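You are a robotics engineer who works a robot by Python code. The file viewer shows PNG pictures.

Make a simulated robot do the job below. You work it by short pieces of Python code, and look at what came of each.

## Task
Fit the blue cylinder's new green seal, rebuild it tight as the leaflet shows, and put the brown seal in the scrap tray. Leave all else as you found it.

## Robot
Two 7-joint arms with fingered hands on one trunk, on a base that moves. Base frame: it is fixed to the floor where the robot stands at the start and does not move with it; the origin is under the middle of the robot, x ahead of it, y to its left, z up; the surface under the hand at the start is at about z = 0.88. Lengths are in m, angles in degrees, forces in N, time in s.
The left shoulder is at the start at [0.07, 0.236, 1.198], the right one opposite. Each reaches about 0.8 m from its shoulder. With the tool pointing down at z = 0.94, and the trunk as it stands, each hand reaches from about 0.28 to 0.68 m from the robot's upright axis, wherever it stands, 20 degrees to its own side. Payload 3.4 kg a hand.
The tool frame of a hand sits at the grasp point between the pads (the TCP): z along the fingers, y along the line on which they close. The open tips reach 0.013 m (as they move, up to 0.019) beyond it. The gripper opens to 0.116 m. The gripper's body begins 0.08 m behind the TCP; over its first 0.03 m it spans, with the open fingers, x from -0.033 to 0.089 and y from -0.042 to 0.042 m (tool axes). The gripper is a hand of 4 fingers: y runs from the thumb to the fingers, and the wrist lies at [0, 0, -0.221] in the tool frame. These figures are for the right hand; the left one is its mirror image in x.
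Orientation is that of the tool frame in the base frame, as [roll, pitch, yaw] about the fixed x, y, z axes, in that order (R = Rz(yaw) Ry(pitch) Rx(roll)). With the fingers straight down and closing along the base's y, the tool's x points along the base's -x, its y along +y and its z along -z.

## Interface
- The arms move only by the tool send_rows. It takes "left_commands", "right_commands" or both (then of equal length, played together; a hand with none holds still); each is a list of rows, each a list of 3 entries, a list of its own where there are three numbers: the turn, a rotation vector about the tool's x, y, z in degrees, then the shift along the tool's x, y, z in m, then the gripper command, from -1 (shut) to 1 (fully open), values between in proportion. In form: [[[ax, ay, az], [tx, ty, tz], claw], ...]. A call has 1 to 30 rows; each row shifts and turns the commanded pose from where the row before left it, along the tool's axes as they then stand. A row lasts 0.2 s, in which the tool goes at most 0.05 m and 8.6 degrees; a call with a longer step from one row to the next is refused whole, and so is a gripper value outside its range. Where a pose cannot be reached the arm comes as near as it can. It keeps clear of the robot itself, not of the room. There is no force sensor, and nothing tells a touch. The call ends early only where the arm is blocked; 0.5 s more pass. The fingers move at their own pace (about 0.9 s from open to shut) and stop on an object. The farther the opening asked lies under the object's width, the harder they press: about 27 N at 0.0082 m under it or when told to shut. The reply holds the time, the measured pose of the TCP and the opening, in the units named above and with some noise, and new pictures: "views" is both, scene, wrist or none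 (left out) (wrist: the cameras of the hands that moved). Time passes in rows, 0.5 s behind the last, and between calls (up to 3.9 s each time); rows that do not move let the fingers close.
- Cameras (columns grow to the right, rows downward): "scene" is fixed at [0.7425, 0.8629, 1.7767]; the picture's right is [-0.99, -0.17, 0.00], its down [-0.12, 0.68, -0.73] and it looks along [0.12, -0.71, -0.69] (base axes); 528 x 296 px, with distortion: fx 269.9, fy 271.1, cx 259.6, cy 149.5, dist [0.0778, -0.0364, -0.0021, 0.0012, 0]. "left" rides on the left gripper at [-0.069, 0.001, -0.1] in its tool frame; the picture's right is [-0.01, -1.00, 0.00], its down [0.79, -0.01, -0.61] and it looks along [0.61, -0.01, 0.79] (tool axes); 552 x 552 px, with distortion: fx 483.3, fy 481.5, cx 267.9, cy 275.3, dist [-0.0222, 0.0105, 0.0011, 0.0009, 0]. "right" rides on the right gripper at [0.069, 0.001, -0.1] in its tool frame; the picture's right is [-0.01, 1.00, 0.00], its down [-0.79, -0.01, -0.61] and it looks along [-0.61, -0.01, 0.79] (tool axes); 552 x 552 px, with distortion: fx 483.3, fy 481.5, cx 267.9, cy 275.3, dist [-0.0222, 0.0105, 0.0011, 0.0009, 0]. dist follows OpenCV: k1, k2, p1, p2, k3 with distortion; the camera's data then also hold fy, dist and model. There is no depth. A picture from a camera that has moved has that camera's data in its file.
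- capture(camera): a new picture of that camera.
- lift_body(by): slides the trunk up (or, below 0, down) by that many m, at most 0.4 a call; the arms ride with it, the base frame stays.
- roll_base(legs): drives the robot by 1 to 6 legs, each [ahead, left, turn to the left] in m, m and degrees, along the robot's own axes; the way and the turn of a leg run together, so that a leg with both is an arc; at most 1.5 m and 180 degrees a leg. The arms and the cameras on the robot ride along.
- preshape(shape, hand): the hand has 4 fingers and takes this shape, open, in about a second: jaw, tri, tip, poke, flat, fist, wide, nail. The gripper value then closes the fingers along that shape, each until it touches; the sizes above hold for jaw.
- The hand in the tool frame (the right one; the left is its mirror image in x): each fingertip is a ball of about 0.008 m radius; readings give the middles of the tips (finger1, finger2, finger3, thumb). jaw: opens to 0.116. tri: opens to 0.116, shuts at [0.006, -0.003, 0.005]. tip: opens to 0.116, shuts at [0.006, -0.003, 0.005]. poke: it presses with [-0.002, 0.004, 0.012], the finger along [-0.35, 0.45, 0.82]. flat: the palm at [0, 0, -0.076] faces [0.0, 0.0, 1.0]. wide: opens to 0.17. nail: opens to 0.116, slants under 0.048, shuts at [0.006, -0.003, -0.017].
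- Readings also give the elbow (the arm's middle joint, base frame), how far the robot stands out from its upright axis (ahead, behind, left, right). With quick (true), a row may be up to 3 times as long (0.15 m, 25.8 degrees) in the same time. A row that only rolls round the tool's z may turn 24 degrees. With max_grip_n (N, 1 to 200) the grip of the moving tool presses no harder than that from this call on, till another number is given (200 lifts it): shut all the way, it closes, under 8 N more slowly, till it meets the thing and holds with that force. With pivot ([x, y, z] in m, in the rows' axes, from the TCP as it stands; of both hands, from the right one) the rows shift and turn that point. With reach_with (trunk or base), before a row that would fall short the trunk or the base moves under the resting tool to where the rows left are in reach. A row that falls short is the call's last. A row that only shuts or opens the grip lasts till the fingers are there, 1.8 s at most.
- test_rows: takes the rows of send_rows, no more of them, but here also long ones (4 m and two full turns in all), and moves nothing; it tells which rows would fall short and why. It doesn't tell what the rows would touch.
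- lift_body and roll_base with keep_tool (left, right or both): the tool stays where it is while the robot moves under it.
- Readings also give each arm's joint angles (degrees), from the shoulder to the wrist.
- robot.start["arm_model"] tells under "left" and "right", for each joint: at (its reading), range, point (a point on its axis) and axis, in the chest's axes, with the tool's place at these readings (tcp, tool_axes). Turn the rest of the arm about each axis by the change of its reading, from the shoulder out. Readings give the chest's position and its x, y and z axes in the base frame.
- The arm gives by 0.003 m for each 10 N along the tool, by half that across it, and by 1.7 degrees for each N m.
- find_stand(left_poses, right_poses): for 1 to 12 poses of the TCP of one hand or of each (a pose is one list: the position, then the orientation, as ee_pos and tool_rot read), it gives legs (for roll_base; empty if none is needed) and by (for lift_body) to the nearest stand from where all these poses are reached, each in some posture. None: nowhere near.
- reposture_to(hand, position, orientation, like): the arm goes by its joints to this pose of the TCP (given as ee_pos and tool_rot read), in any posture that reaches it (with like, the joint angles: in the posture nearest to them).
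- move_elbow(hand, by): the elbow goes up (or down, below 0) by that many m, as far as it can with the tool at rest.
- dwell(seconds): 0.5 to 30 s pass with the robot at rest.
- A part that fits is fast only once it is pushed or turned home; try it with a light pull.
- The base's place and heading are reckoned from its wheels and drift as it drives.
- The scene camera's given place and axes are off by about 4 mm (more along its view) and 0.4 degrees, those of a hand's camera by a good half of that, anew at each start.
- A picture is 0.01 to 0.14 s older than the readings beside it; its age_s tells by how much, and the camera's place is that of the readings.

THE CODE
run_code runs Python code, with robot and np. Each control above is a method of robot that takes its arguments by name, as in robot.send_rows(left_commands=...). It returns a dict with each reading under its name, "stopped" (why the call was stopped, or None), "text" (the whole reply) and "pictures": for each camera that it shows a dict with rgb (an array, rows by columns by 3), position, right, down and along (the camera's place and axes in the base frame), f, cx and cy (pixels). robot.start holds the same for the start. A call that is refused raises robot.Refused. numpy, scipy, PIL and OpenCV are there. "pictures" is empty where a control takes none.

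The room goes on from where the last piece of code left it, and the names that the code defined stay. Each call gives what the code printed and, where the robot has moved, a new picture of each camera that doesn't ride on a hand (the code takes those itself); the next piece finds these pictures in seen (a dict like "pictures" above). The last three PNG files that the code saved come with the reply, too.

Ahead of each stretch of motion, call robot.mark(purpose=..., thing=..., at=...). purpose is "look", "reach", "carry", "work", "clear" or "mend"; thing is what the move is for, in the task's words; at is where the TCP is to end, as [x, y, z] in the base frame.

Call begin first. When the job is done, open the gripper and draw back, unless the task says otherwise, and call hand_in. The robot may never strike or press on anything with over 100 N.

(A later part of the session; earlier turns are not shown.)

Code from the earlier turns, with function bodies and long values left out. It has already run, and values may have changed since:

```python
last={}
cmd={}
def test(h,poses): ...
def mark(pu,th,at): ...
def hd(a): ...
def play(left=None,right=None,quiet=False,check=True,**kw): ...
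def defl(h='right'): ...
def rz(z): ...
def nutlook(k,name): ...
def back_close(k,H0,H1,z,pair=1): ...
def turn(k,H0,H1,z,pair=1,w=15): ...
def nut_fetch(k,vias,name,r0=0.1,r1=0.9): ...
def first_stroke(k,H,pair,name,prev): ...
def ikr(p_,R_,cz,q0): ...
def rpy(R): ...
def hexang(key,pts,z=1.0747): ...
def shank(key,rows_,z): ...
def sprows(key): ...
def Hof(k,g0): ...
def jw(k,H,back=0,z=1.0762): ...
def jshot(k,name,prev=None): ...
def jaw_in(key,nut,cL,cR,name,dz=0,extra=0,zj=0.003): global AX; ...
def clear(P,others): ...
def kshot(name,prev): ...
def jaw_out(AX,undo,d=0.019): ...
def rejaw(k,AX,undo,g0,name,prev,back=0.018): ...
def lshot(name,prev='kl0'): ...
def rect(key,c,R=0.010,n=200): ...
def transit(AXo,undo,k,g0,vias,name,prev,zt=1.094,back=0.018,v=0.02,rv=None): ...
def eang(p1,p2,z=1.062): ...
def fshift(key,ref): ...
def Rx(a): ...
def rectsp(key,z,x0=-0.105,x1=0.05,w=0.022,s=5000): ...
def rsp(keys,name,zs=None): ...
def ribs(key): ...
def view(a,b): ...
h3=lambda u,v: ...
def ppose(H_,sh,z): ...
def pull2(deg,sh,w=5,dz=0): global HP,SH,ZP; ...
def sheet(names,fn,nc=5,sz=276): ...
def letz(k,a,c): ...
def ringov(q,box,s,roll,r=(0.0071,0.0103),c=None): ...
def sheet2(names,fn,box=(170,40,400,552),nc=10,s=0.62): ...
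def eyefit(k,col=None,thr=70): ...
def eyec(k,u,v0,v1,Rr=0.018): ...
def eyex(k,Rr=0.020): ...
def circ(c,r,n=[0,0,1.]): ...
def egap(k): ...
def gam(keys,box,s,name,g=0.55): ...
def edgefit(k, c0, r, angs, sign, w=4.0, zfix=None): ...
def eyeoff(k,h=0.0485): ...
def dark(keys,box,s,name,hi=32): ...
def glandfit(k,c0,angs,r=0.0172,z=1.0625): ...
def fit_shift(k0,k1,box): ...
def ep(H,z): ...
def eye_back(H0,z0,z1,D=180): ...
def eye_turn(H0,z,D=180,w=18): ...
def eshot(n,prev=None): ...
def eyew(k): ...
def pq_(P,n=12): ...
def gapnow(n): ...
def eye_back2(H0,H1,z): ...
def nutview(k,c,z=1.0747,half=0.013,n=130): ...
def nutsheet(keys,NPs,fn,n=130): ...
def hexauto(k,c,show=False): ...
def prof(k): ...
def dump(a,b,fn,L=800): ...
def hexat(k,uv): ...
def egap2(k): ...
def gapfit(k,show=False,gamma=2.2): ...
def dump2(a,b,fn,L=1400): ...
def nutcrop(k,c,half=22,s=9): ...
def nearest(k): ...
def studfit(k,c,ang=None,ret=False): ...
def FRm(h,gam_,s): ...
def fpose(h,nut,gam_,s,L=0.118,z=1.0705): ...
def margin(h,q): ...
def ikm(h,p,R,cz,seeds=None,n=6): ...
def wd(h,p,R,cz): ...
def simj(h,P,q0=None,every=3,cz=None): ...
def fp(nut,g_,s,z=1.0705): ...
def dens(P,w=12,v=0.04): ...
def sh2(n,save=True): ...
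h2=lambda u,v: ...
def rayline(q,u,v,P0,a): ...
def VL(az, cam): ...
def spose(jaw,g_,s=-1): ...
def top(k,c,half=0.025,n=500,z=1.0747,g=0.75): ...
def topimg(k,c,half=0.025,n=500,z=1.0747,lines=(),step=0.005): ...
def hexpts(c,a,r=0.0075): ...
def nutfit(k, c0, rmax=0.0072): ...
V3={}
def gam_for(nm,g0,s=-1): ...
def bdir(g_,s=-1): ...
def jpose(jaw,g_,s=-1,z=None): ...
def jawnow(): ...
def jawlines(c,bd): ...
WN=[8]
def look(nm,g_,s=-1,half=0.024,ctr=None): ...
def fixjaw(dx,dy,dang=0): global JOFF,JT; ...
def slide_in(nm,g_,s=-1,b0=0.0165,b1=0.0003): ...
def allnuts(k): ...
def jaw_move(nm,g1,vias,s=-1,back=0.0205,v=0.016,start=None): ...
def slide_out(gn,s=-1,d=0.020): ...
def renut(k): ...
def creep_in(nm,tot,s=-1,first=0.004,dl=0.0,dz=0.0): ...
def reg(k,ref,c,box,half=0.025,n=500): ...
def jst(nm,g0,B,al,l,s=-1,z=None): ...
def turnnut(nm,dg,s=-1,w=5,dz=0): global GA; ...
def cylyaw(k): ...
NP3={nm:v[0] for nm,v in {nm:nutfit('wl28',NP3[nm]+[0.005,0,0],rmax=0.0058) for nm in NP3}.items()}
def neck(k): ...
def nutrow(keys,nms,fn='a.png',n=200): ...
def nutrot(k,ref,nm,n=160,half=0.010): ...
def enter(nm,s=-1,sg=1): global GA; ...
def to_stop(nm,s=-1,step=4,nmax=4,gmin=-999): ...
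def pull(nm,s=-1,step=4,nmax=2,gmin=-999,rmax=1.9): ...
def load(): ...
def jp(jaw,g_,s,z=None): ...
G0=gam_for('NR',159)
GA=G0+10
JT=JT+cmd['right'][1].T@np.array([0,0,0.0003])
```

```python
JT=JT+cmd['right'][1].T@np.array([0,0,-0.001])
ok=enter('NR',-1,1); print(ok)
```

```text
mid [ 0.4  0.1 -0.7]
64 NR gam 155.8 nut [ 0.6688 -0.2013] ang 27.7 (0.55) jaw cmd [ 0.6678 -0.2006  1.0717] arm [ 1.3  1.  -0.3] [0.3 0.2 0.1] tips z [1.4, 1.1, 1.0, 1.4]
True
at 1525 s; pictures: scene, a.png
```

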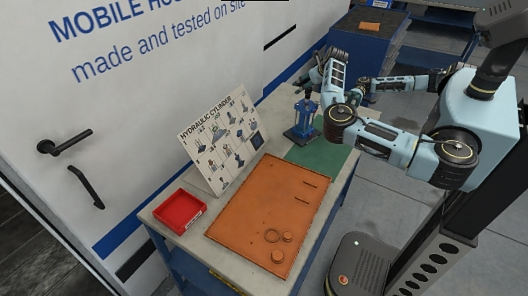

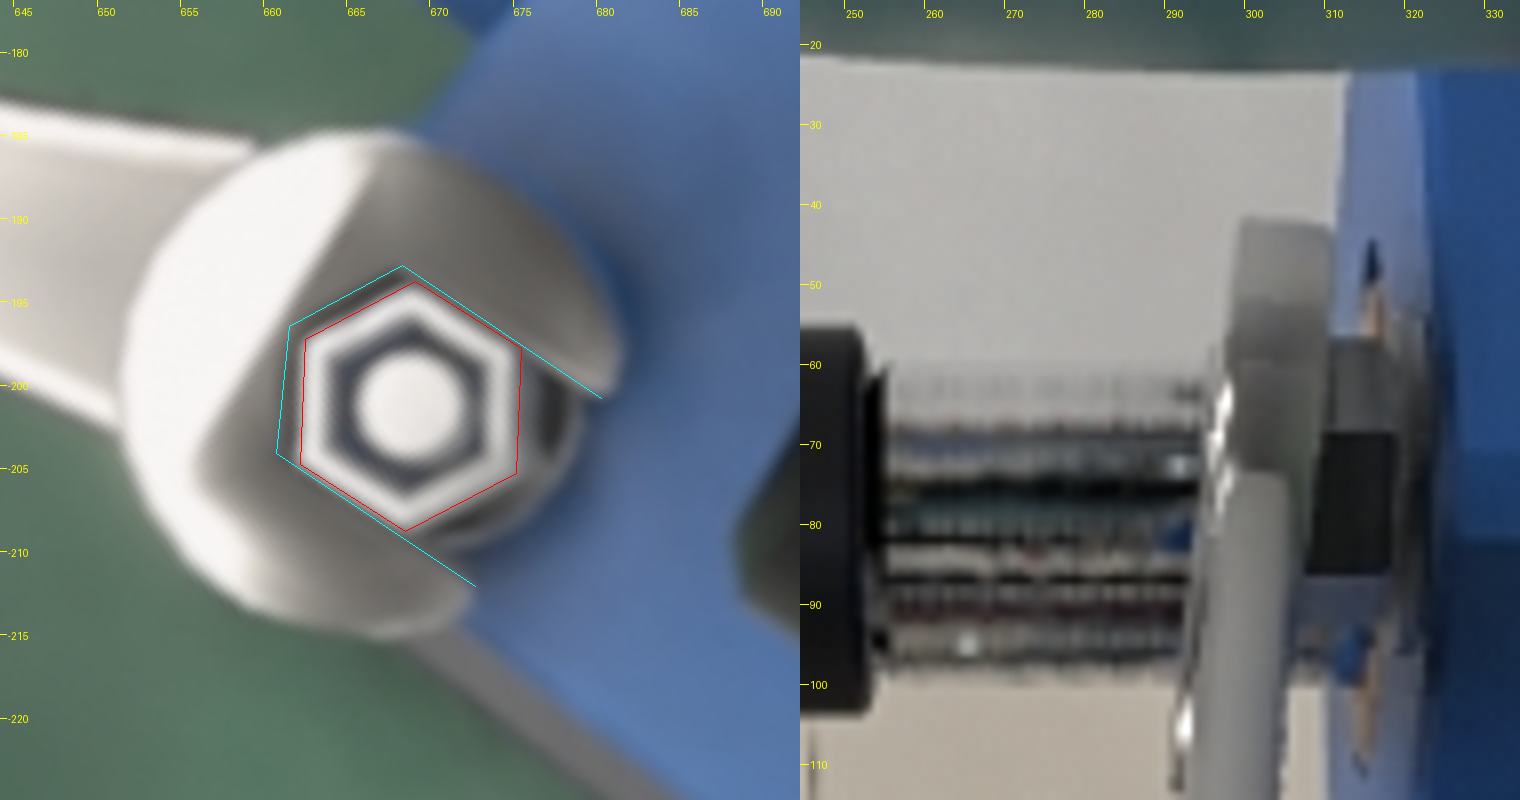

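```python
def tighten(nm,s,steps,Tmax=3.0,dz=0):
    for i,st in enumerate(steps):
        k0='wl%d'%(WN[0]-1); y0=cylyaw(k0); c0=np.mean([nutfit(k0,NP3[n],0.0058)[0] for n in NP3],0); a0=nutfit(k0,NP3[nm],0.0058)[1]
        turnnut(nm,st,s,w=4.5,dz=dz if i==0 else 0); k='wl%d'%(WN[0]-1); y=cylyaw(k); c=np.mean([nutfit(k,NP3[n],0.0058)[0] for n in NP3],0); a=nutfit(k,NP3[nm],0.0058)[1]
        T,z,ry=load(); T*=-s; da=(a-a0+30)%60-30
        print('   yaw %.2f (%+.2f) T %.2f (z %.1f r %.2f) moved %.1f  nut turned %.1f'%(y,y-y0,T,z,ry,np.linalg.norm(c-c0)*1000,da),last['right_joint angles'])
        if T>Tmax or abs(ry)>1.5 or y<y0-0.6 or np.linalg.norm(c-c0)>0.0018: break
mark('work','nut NR',jpose(jawnow(),GA-45)[0])
tighten('NR',-1,[11,9,9],dz=-0.0015)
```

```text
65 NR gam 144.8 nut [ 0.6691 -0.2006] ang 20.5 (0.56) jaw cmd [ 0.6678 -0.2006  1.0702] arm [-0.   1.5 -3.1] [ 0.7  0.5 -0. ] tips z [1.3, 1.1, 1.0, -0.6]
    NR 20.5 (+0.5,+0.5) NL 9.0 (+0.9,+0.4) FL 53.1 (+0.4,-0.0) FR 41.6 (+0.1,+0.9)
    mat corner px [-0.24 -0.14]
   yaw -37.57 (-0.11) T 1.58 (z -3.1 r 0.40) moved 0.8  nut turned -7.2 [-9.4, 62.4, -14.0, 112.1, -27.7, 50.3, 77.8]
66 NR gam 135.8 nut [ 0.6692 -0.2009] ang 11.4 (0.56) jaw cmd [ 0.6678 -0.2006  1.0702] arm [ 1.4 -0.6 -2.1] [ 0.4  0.6 -0.1] tips z [1.3, 1.1, 1.0, -0.6]
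    NR 11.4 (+0.6,+0.2) NL 8.9 (+0.9,-0.1) FL 53.1 (+0.2,-0.6) FR 41.5 (+0.4,+0.4)
    mat corner px [-0.33  0.3 ]
   yaw -37.52 (+0.04) T 1.43 (z -2.5 r 0.60) moved 0.5  nut turned -9.1 [-15.5, 60.7, -12.4, 119.5, -28.5, 36.3, 75.8]
67 NR gam 126.8 nut [ 0.6695 -0.2012] ang 3.8 (0.58) jaw cmd [ 0.6678 -0.2006  1.0702] arm [ 1.3 -1.2 -4.1] [ 0.5  0.8 -0. ] tips z [1.3, 1.1, 1.0, -0.6]
    NR 3.8 (+1.0,-0.1) NL 7.2 (+0.7,+0.2) FL 53.6 (+0.9,-0.4) FR 42.8 (+0.8,+0.3)
    mat corner px [0.24 0.56]
   yaw -37.20 (+0.32) T 2.14 (z -3.9 r 0.79) moved 0.3  nut turned -7.6 [-18.0, 57.9, -14.1, 125.6, -30.7, 22.2, 74.5]
at 1528 s; pictures: scene, a.png
```

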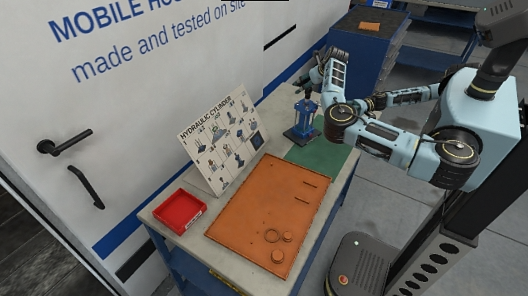

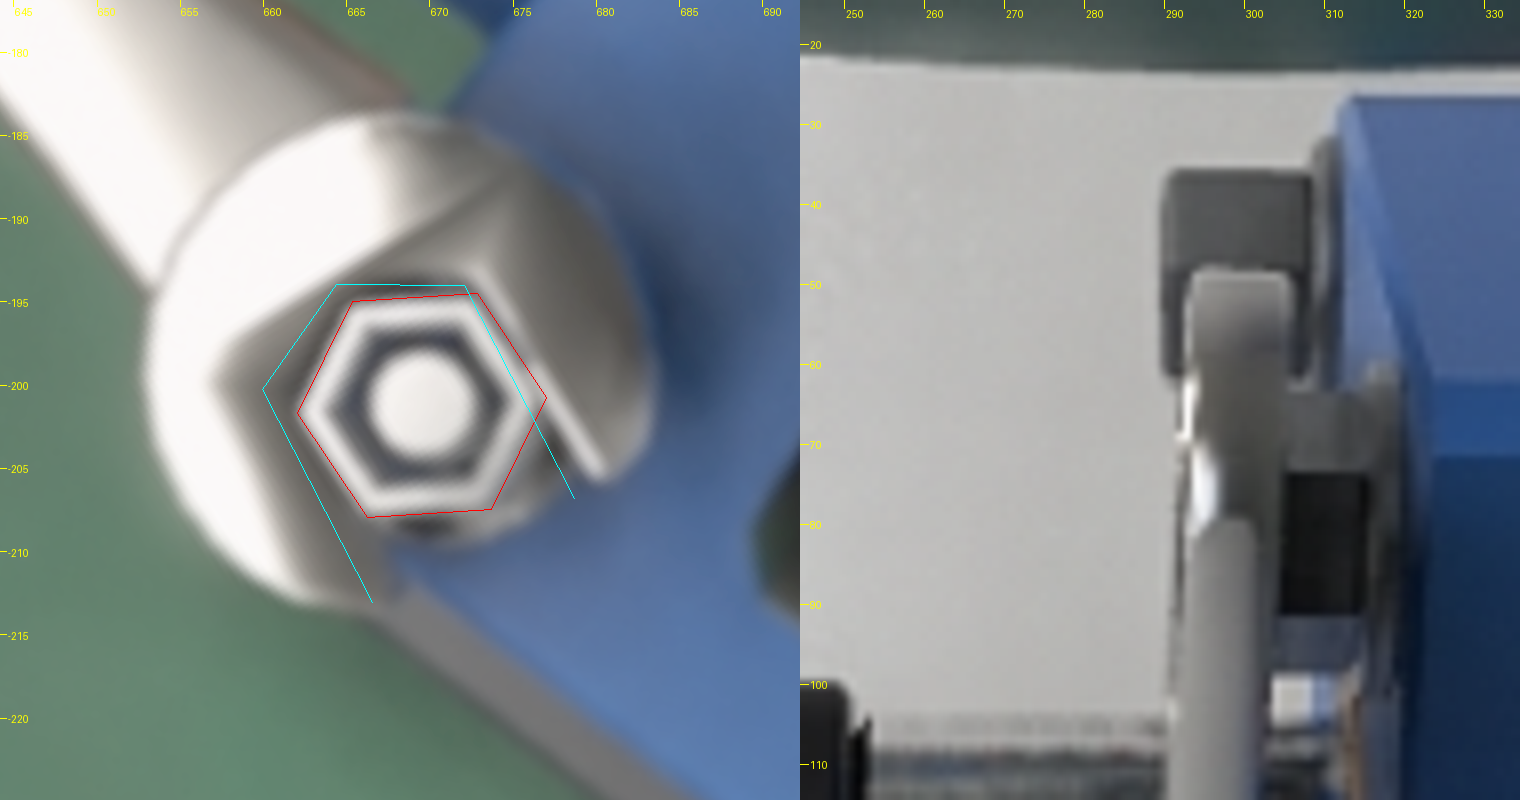

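```python
tighten('NR',-1,[8,8,8],Tmax=2.9,dz=-0.002)
```

```text
68 NR gam 118.8 nut [ 0.6696 -0.2012] ang 57.0 (0.59) jaw cmd [ 0.6678 -0.2006  1.0682] arm [ 1.6  1.2 -4. ] [ 0.5  0.8 -0.4] tips z [1.3, 1.1, 1.0, -0.6]
    NR 57.0 (+1.0,-0.1) NL 7.9 (+0.7,-0.1) FL 53.7 (+0.9,-0.4) FR 42.9 (+0.8,+0.3)
    mat corner px [0.21 0.51]
   yaw -37.23 (-0.02) T 2.09 (z -3.8 r 0.76) moved 0.1  nut turned -6.8 [-17.4, 54.3, -18.9, 129.4, -33.6, 9.4, 72.5]
69 NR gam 110.8 nut [ 0.67   -0.2016] ang 48.0 (0.56) jaw cmd [ 0.6678 -0.2006  1.0682] arm [ 2.5  0.1 -6. ] [ 0.5  0.9 -0.4] tips z [1.3, 1.1, 1.0, -0.6]
    NR 48.0 (+1.4,-0.5) NL 10.1 (+0.9,-0.5) FL 53.2 (+1.0,-1.1) FR 41.9 (+0.9,-0.1)
    mat corner px [0.44 1.05]
   yaw -37.34 (-0.11) T 2.99 (z -5.7 r 0.85) moved 0.5  nut turned -9.0 [-14.4, 49.7, -25.5, 131.6, -36.0, -3.3, 69.6]
at 1530 s; pictures: scene, a.png
```

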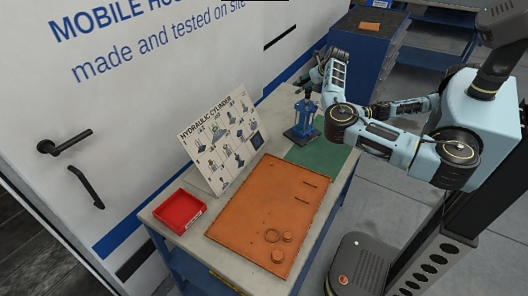

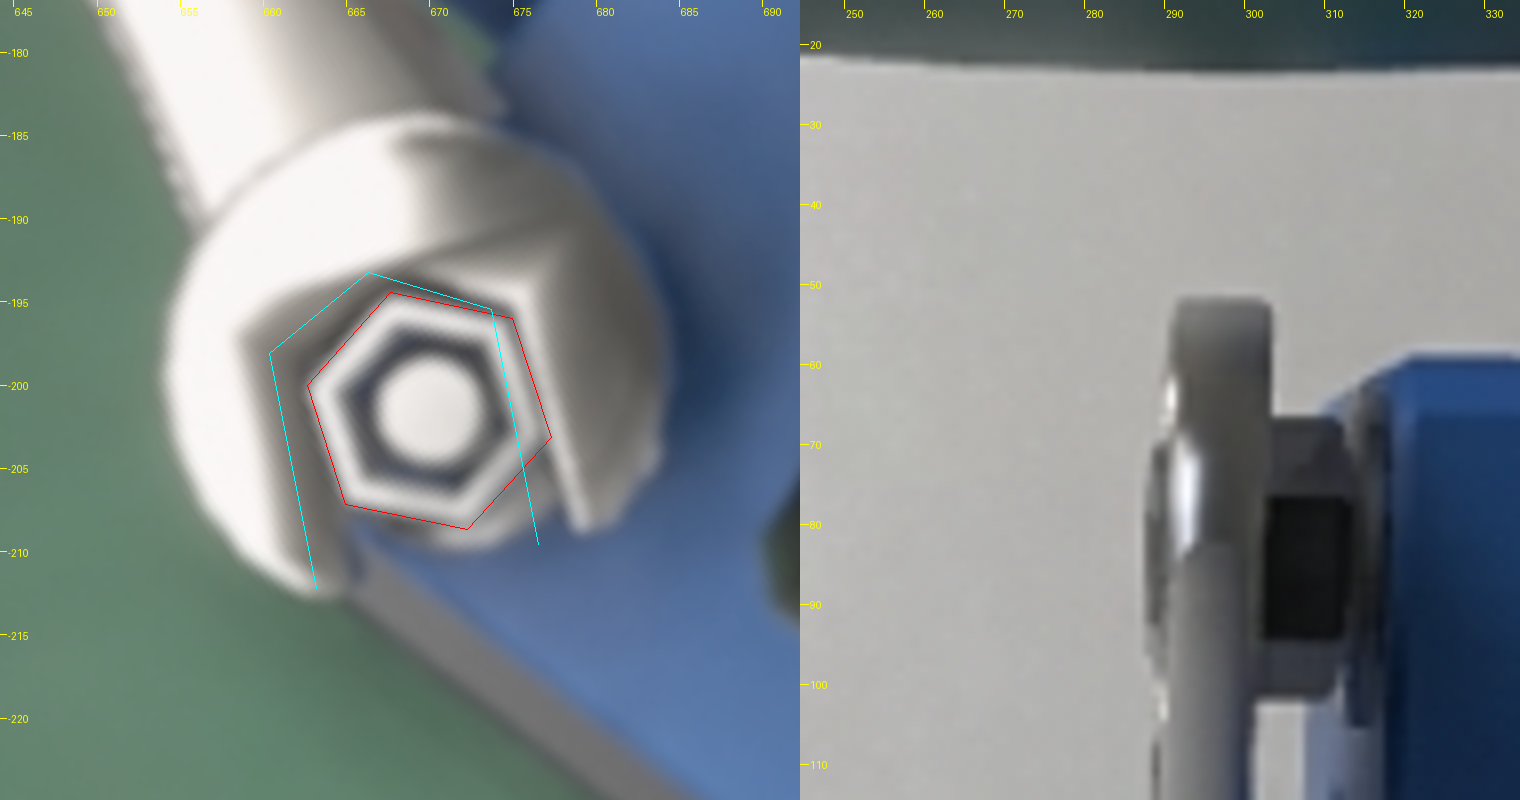

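```python
tighten('NR',-1,[7,6],Tmax=3.15)
```

```text
70 NR gam 103.8 nut [ 0.6699 -0.2017] ang 41.9 (0.57) jaw cmd [ 0.6678 -0.2006  1.0682] arm [ 2.1  0.6 -5.7] [ 0.6  1.  -0.3] tips z [1.3, 1.1, 1.0, -0.6]
    NR 41.9 (+1.3,-0.6) NL 10.2 (+1.0,-0.5) FL 53.1 (+1.0,-1.4) FR 41.0 (+1.0,-0.3)
    mat corner px [0.26 1.23]
   yaw -37.37 (-0.04) T 3.43 (z -6.5 r 1.01) moved 0.2  nut turned -6.1 [-11.9, 44.0, -30.7, 131.9, -37.9, -13.0, 65.8]
at 1531 s; pictures: scene, a.png
```

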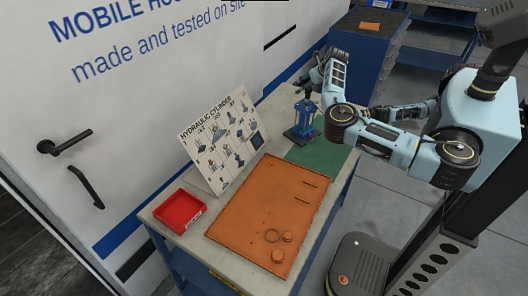

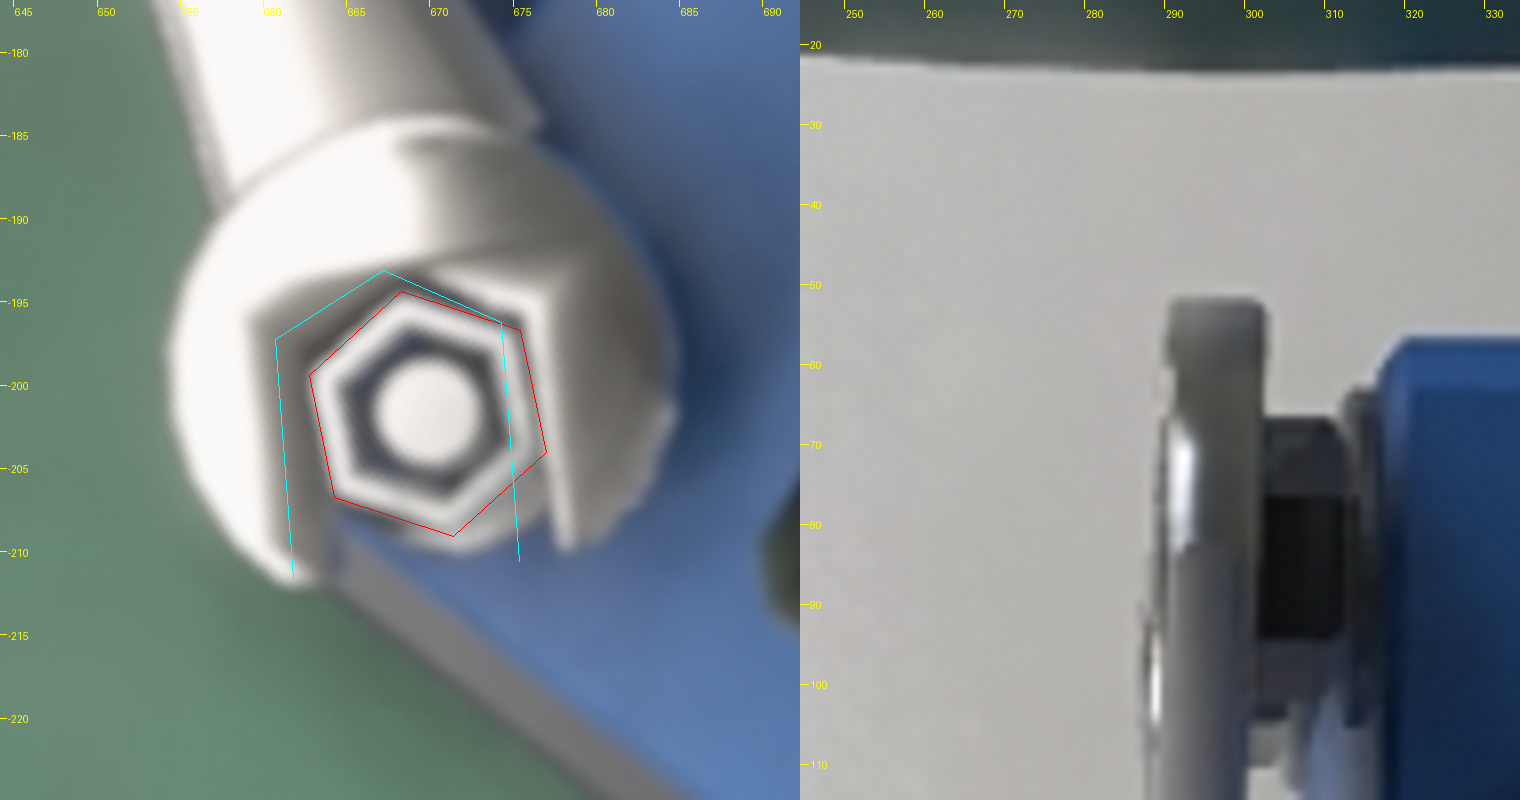

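```python
tighten('NR',-1,[8],Tmax=3.15)
```

```text
71 NR gam 95.8 nut [ 0.6707 -0.201 ] ang 35.3 (0.54) jaw cmd [ 0.6678 -0.2006  1.0682] arm [ 2.3 -0.7 -8.7] [ 0.4  1.5 -0.2] tips z [1.3, 0.1, 1.0, -0.5]
    NR 35.3 (+2.2,+0.1) NL 6.0 (+2.4,-0.1) FL 53.4 (+2.0,-0.8) FR 41.6 (+1.8,+0.3)
    mat corner px [1.72 1.31]
   yaw -37.64 (-0.27) T 4.74 (z -9.0 r 1.44) moved 1.2  nut turned -6.6 [-9.6, 36.2, -35.5, 130.8, -42.7, -22.5, 63.4]
at 1532 s; pictures: scene, a.png
```

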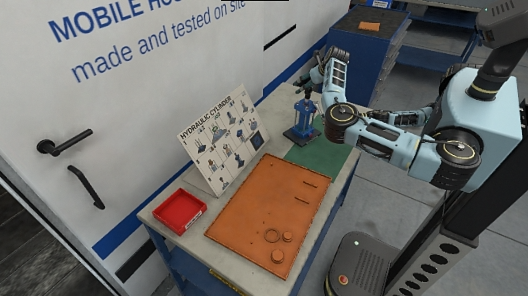

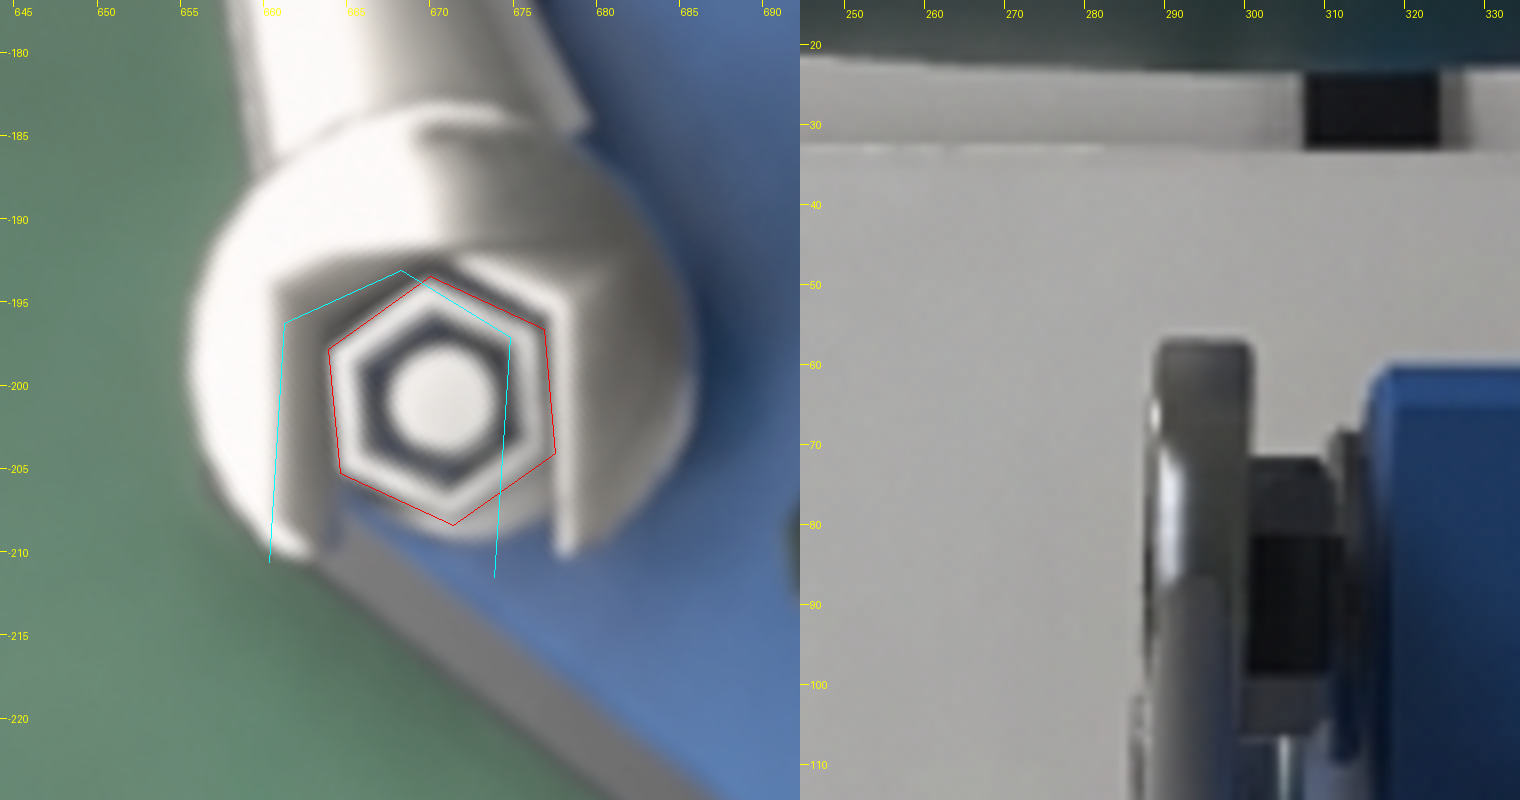

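```python
c=nutfit('wl64',NP3['NR'],0.0058)[0]
L=[([c,c+0.1*hd(147.7+15)],'red')]+[([c+r*hd(a) for a in np.arange(140,190,2)],'cyan') for r in (0.050,0.058,0.066)]
topimg('wl64',c+0.035*hd(163),0.045,1000,z=1.073,lines=L).save('a.png')
topimg('wl71',np.mean([NP3[n] for n in NP3],0),0.07,1000).save('b.png')
print({n:(np.degrees(np.arctan2(*(NP3[n]-NP3['FL'])[1::-1])).round(1),np.linalg.norm(NP3[n]-NP3['FL']).round(4)) for n in NP3})
```

```text
{'NR': (np.float64(-172.1), np.float64(0.0832)), 'NL': (np.float64(143.3), np.float64(0.058)), 'FL': (np.float64(0.0), np.float64(0.0)), 'FR': (np.float64(-126.8), np.float64(0.0589))}
at 1532 s; pictures: a.png, b.png
```

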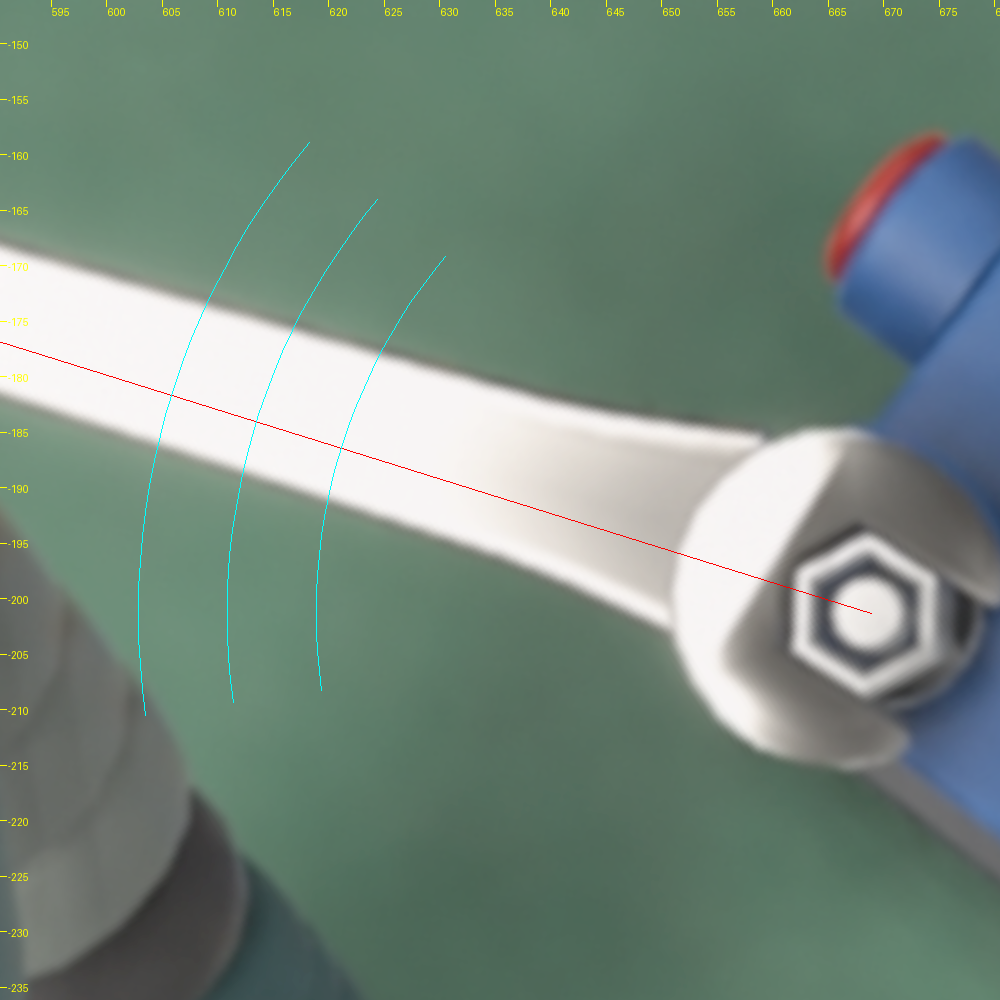

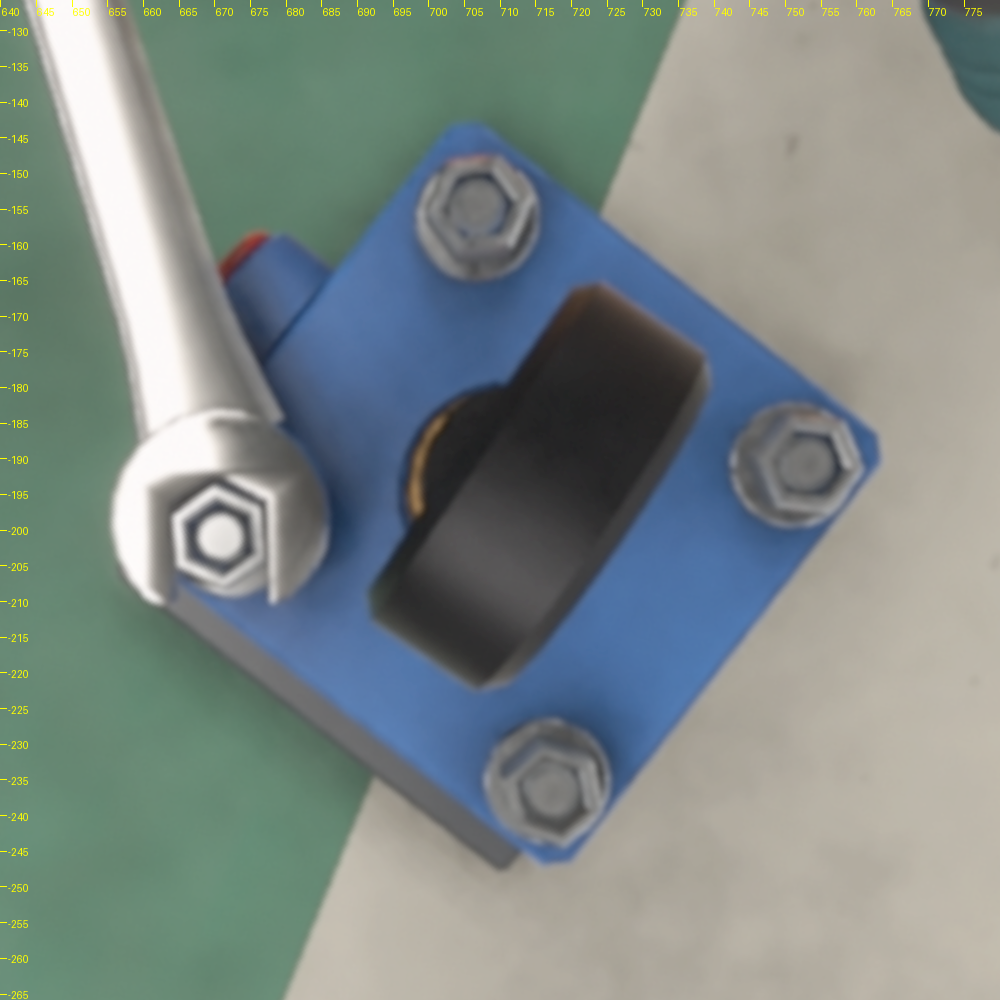

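```python
V3['NR']=35.8; V3['FL']=53.2
j=jawnow(); j[:2]=NP3['NR'][:2]+0.0009*hd(95)[:2]; gn=103.5
P=[jpose(j,99.5,-1,1.069),jpose(j,gn,-1,1.0695)]+[jpose(j+b*bdir(gn),gn,-1,z) for b,z in ((0.004,1.070),(0.012,1.0705),(0.021,1.073))]
G0=gam_for('FL',122); print(G0)
Q=jaw_move('FL',G0-10,[(0.668,-0.145,1.086),(0.704,-0.122,1.088),(0.740,-0.140,1.078)],back=0.0205,start=P[-1],v=0.022)
for p,R,g in Q:
    jj=p+R@JT; print(jj.round(3),round(np.degrees(np.arctan2(R[1,0],R[0,0])),1),{n:round(np.linalg.norm((jj-NP3[n])[:2])*1000) for n in NP3})
test('right',P+Q+[jpose(NP3['FL'],g_) for g_ in (120,112,104,96,88,80)])
mark('clear','nut NR',P[-1][0]); play(right=P,quiet=True); defl()
mark('reach','nut FL',Q[-1][0]); play(right=Q); GA=G0-10
look('FL',GA); allnuts('wl%d'%(WN[0]-1))
```

```text
122.7
[ 0.667 -0.173  1.075] 103.9 {'NR': 28, 'NL': 42, 'FL': 85, 'FR': 80}
[ 0.668 -0.16   1.08 ] 105.0 {'NR': 41, 'NL': 37, 'FL': 89, 'FR': 91}
[ 0.675 -0.142  1.086] 106.4 {'NR': 60, 'NL': 33, 'FL': 90, 'FR': 104}
[ 0.691 -0.13   1.087] 107.9 {'NR': 75, 'NL': 28, 'FL': 84, 'FR': 110}
[ 0.711 -0.126  1.086] 109.3 {'NR': 86, 'NL': 29, 'FL': 75, 'FR': 111}
[ 0.729 -0.135  1.081] 110.8 {'NR': 90, 'NL': 32, 'FL': 59, 'FR': 103}
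[ 0.742 -0.15   1.076] 112.3 {'NR': 89, 'NL': 38, 'FL': 41, 'FR': 91}
[ 0.745 -0.164  1.073] 112.7 {'NR': 85, 'NL': 42, 'FL': 27, 'FR': 79}
[ 0.746 -0.17   1.072] 112.7 {'NR': 84, 'NL': 44, 'FL': 20, 'FR': 74}
every row is in reach
right fingertips at the last pose, as now bent (base frame): [[0.763, -0.043, 1.083], [0.757, -0.08, 1.088], [0.757, -0.08, 1.074], [0.762, -0.043, 1.077]]
  tool-frame err mm [-0.4 -0.3  0.2] deg [ 0.1 -0.3  0.3] tips y [2.2, 5.9, -7.7, -3.2] z [1.3, 1.1, 1.0, 1.1]
right pos [ 0.6832 -0.0579  1.0838] err mm [-0.  -1.5  2.7] deg [ 0.2  0.1 -0.2] w 0.0081 q [11.4, 42.7, -44.1, 119.8, -22.8, -9.3, 60.6] t 1536.3
72 FL gam 112.7 nut [ 0.7517 -0.1904] ang 51.7 (0.40) jaw cmd [ 0.7463 -0.1698  1.0717] arm [-1.4  2.7 -0.6] [-0.  -0.2  0.2] tips z [1.3, 1.1, 1.0, -0.6]
    NR 35.7 (+0.6,+0.4) NL 7.4 (+1.1,+0.1) FL 51.7 (+0.8,-0.7) FR 41.5 (+0.3,+0.2)
    mat corner px [-1.01  0.06]
at 1536 s; pictures: scene, a.png
```

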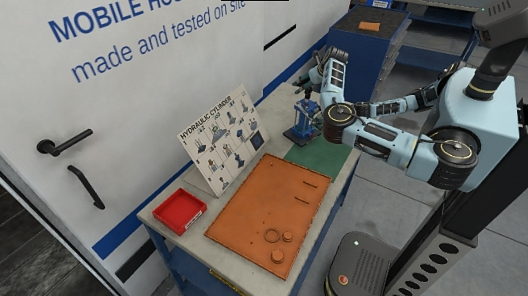

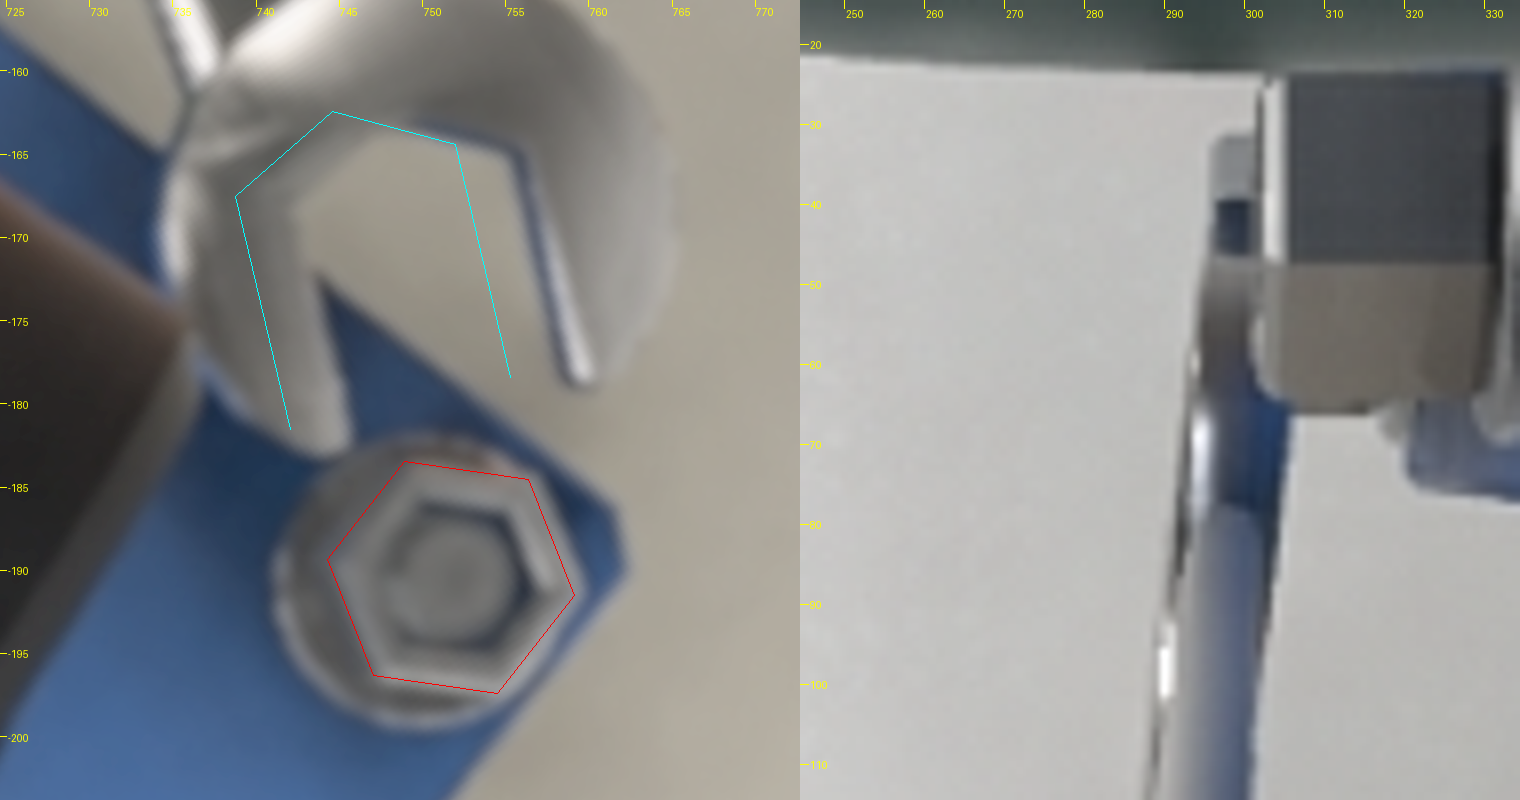

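```python
renut('wl72'); NP3['FL']=0.5*(NP3['FL']+nutfit('wl72',NP3['FL'],0.0058)[0]); V3['FL']=52.7
fixjaw(3.6,-0.65,1.2); JT=JT+cmd['right'][1].T@np.array([0,0,0.002])
G0=gam_for('FL',122); print(G0,JT,NP3['FL'])
play(right=[jst('FL',G0,19.5,-10,0.4),jst('FL',G0,16.8,-10,0.4),jst('FL',G0,14.6,-10,0.4)],quiet=True); GA=G0-10
look('FL',GA,half=0.017,ctr=NP3['FL']+0.006*hd(105))
```

```text
nuts shift [0.7 0.1 0. ]
121.0 [-0.13090497 -0.0074      0.01746416] [ 0.75170761 -0.19001567  0.        ]
73 FL gam 111.0 nut [ 0.7515 -0.1904] ang 51.9 (0.38) jaw cmd [ 0.7489 -0.1757  1.0717] arm [-0.2  1.1 -0.5] [ 0.1 -0.2  0.1] tips z [1.3, 1.1, 1.0, -0.6]
at 1537 s; pictures: scene, a.png
```

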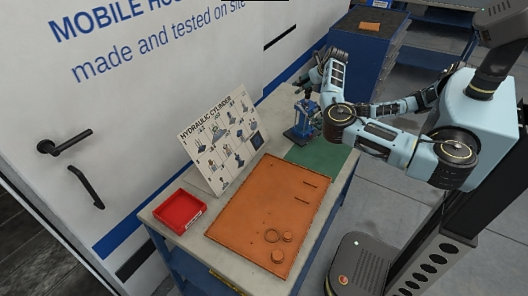

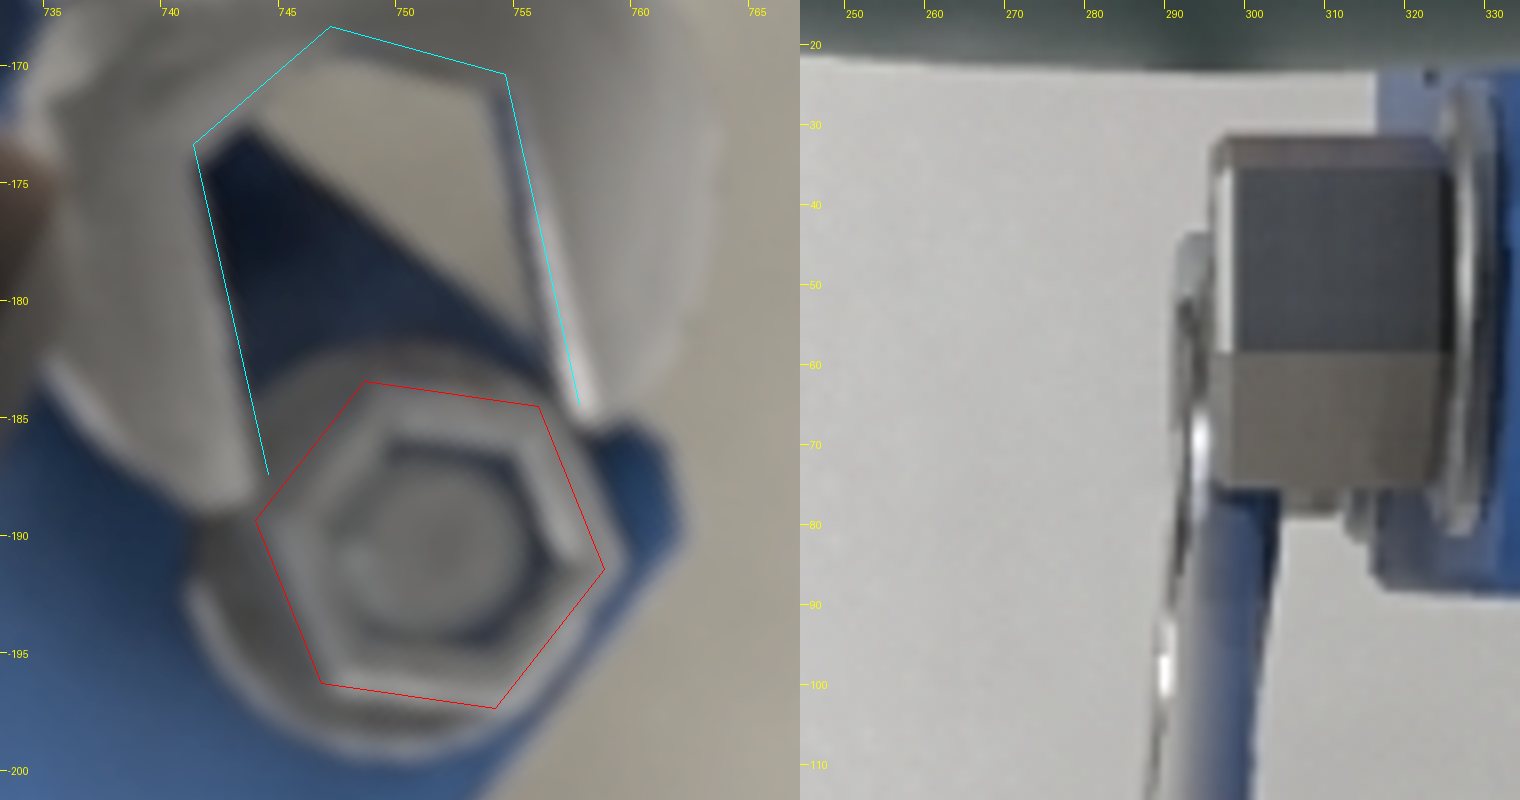

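```python
JT=JT+cmd['right'][1].T@np.array([0,0,0.0012]); fixjaw(-0.3,-0.45)
ok=enter('FL',-1,-1); print(ok)
```

```text
mid [2.8 1.8 0.1]
74 FL gam 120.0 nut [ 0.7521 -0.191 ] ang 52.2 (0.41) jaw cmd [ 0.7514 -0.1892  1.0717] arm [ 1.3  0.  -1.6] [-0.1  0.2  0.3] tips z [1.3, 1.1, 1.0, -0.6]
True
at 1540 s; pictures: scene, a.png
```

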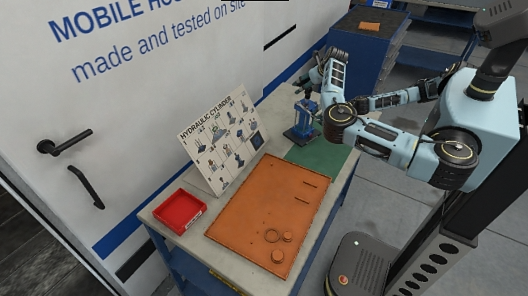

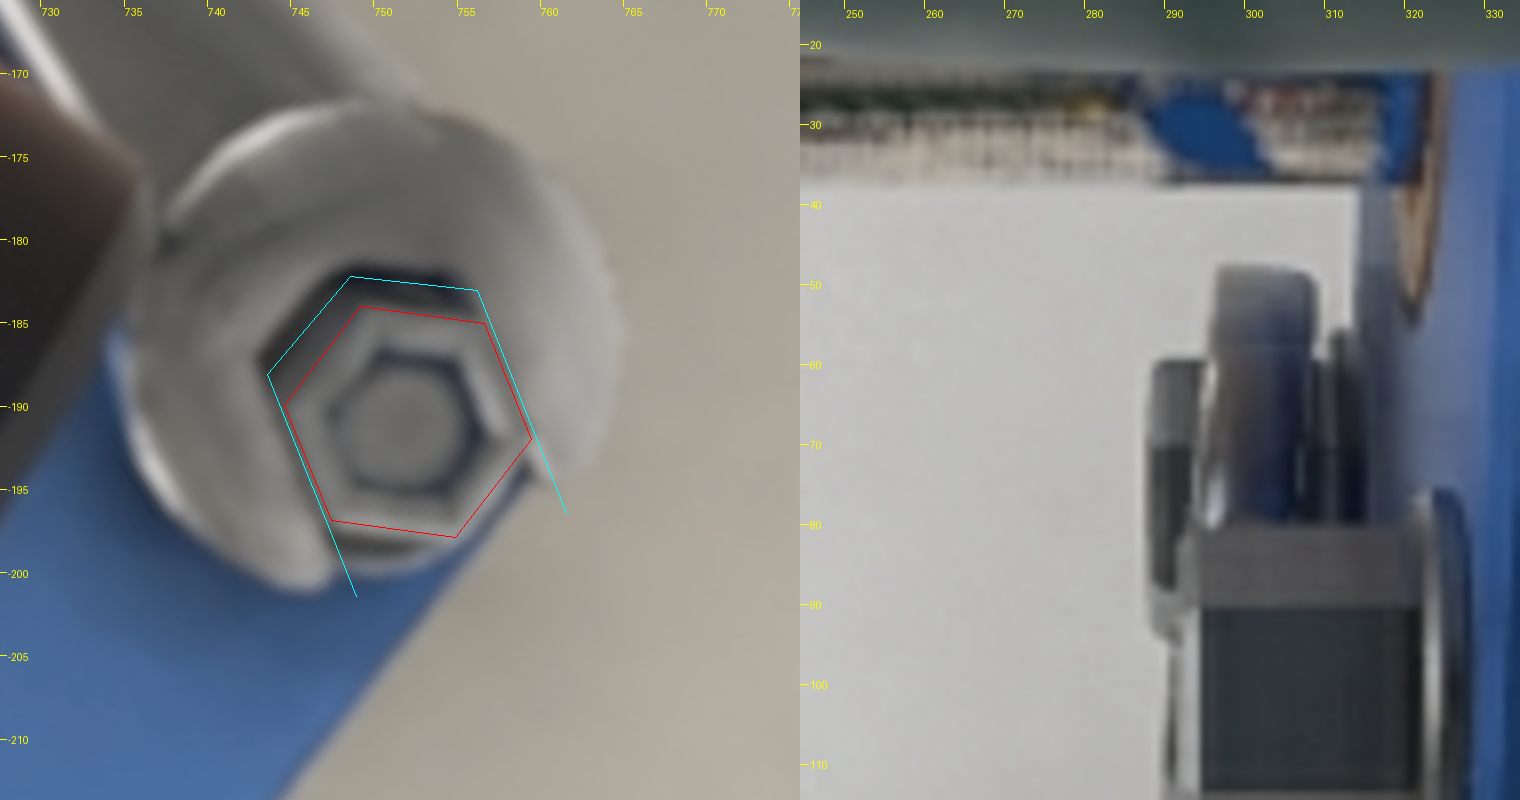

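```python
j=jawnow()-0.0018*bdir(GA)+[0,0,0.0005]
mark('work','nut FL',jpose(j,GA-25)[0])
play(right=[jpose(j,GA-1.5,-1,j[2])],quiet=True); GA-=1.5
tighten('FL',-1,[10,6,6],Tmax=4.3)
```

```text
75 FL gam 108.5 nut [ 0.753  -0.1903] ang 48.2 (0.44) jaw cmd [ 0.752  -0.1909  1.0722] arm [-1.1 -0.3 -7.6] [ 0.9  1.4 -0.4] tips z [1.3, 1.1, 1.0, -0.6]
    NR 34.0 (+1.0,+3.3) NL 7.0 (+2.7,+1.9) FL 48.2 (+1.3,-0.3) FR 39.0 (-0.6,+1.5)
    mat corner px [0.07 0.49]
   yaw -39.69 (-2.12) T 4.11 (z -7.6 r 1.35) moved 2.4  nut turned -4.1 [11.1, 42.4, -42.8, 118.6, -22.0, -10.6, 59.4]
at 1542 s; pictures: scene, a.png
```

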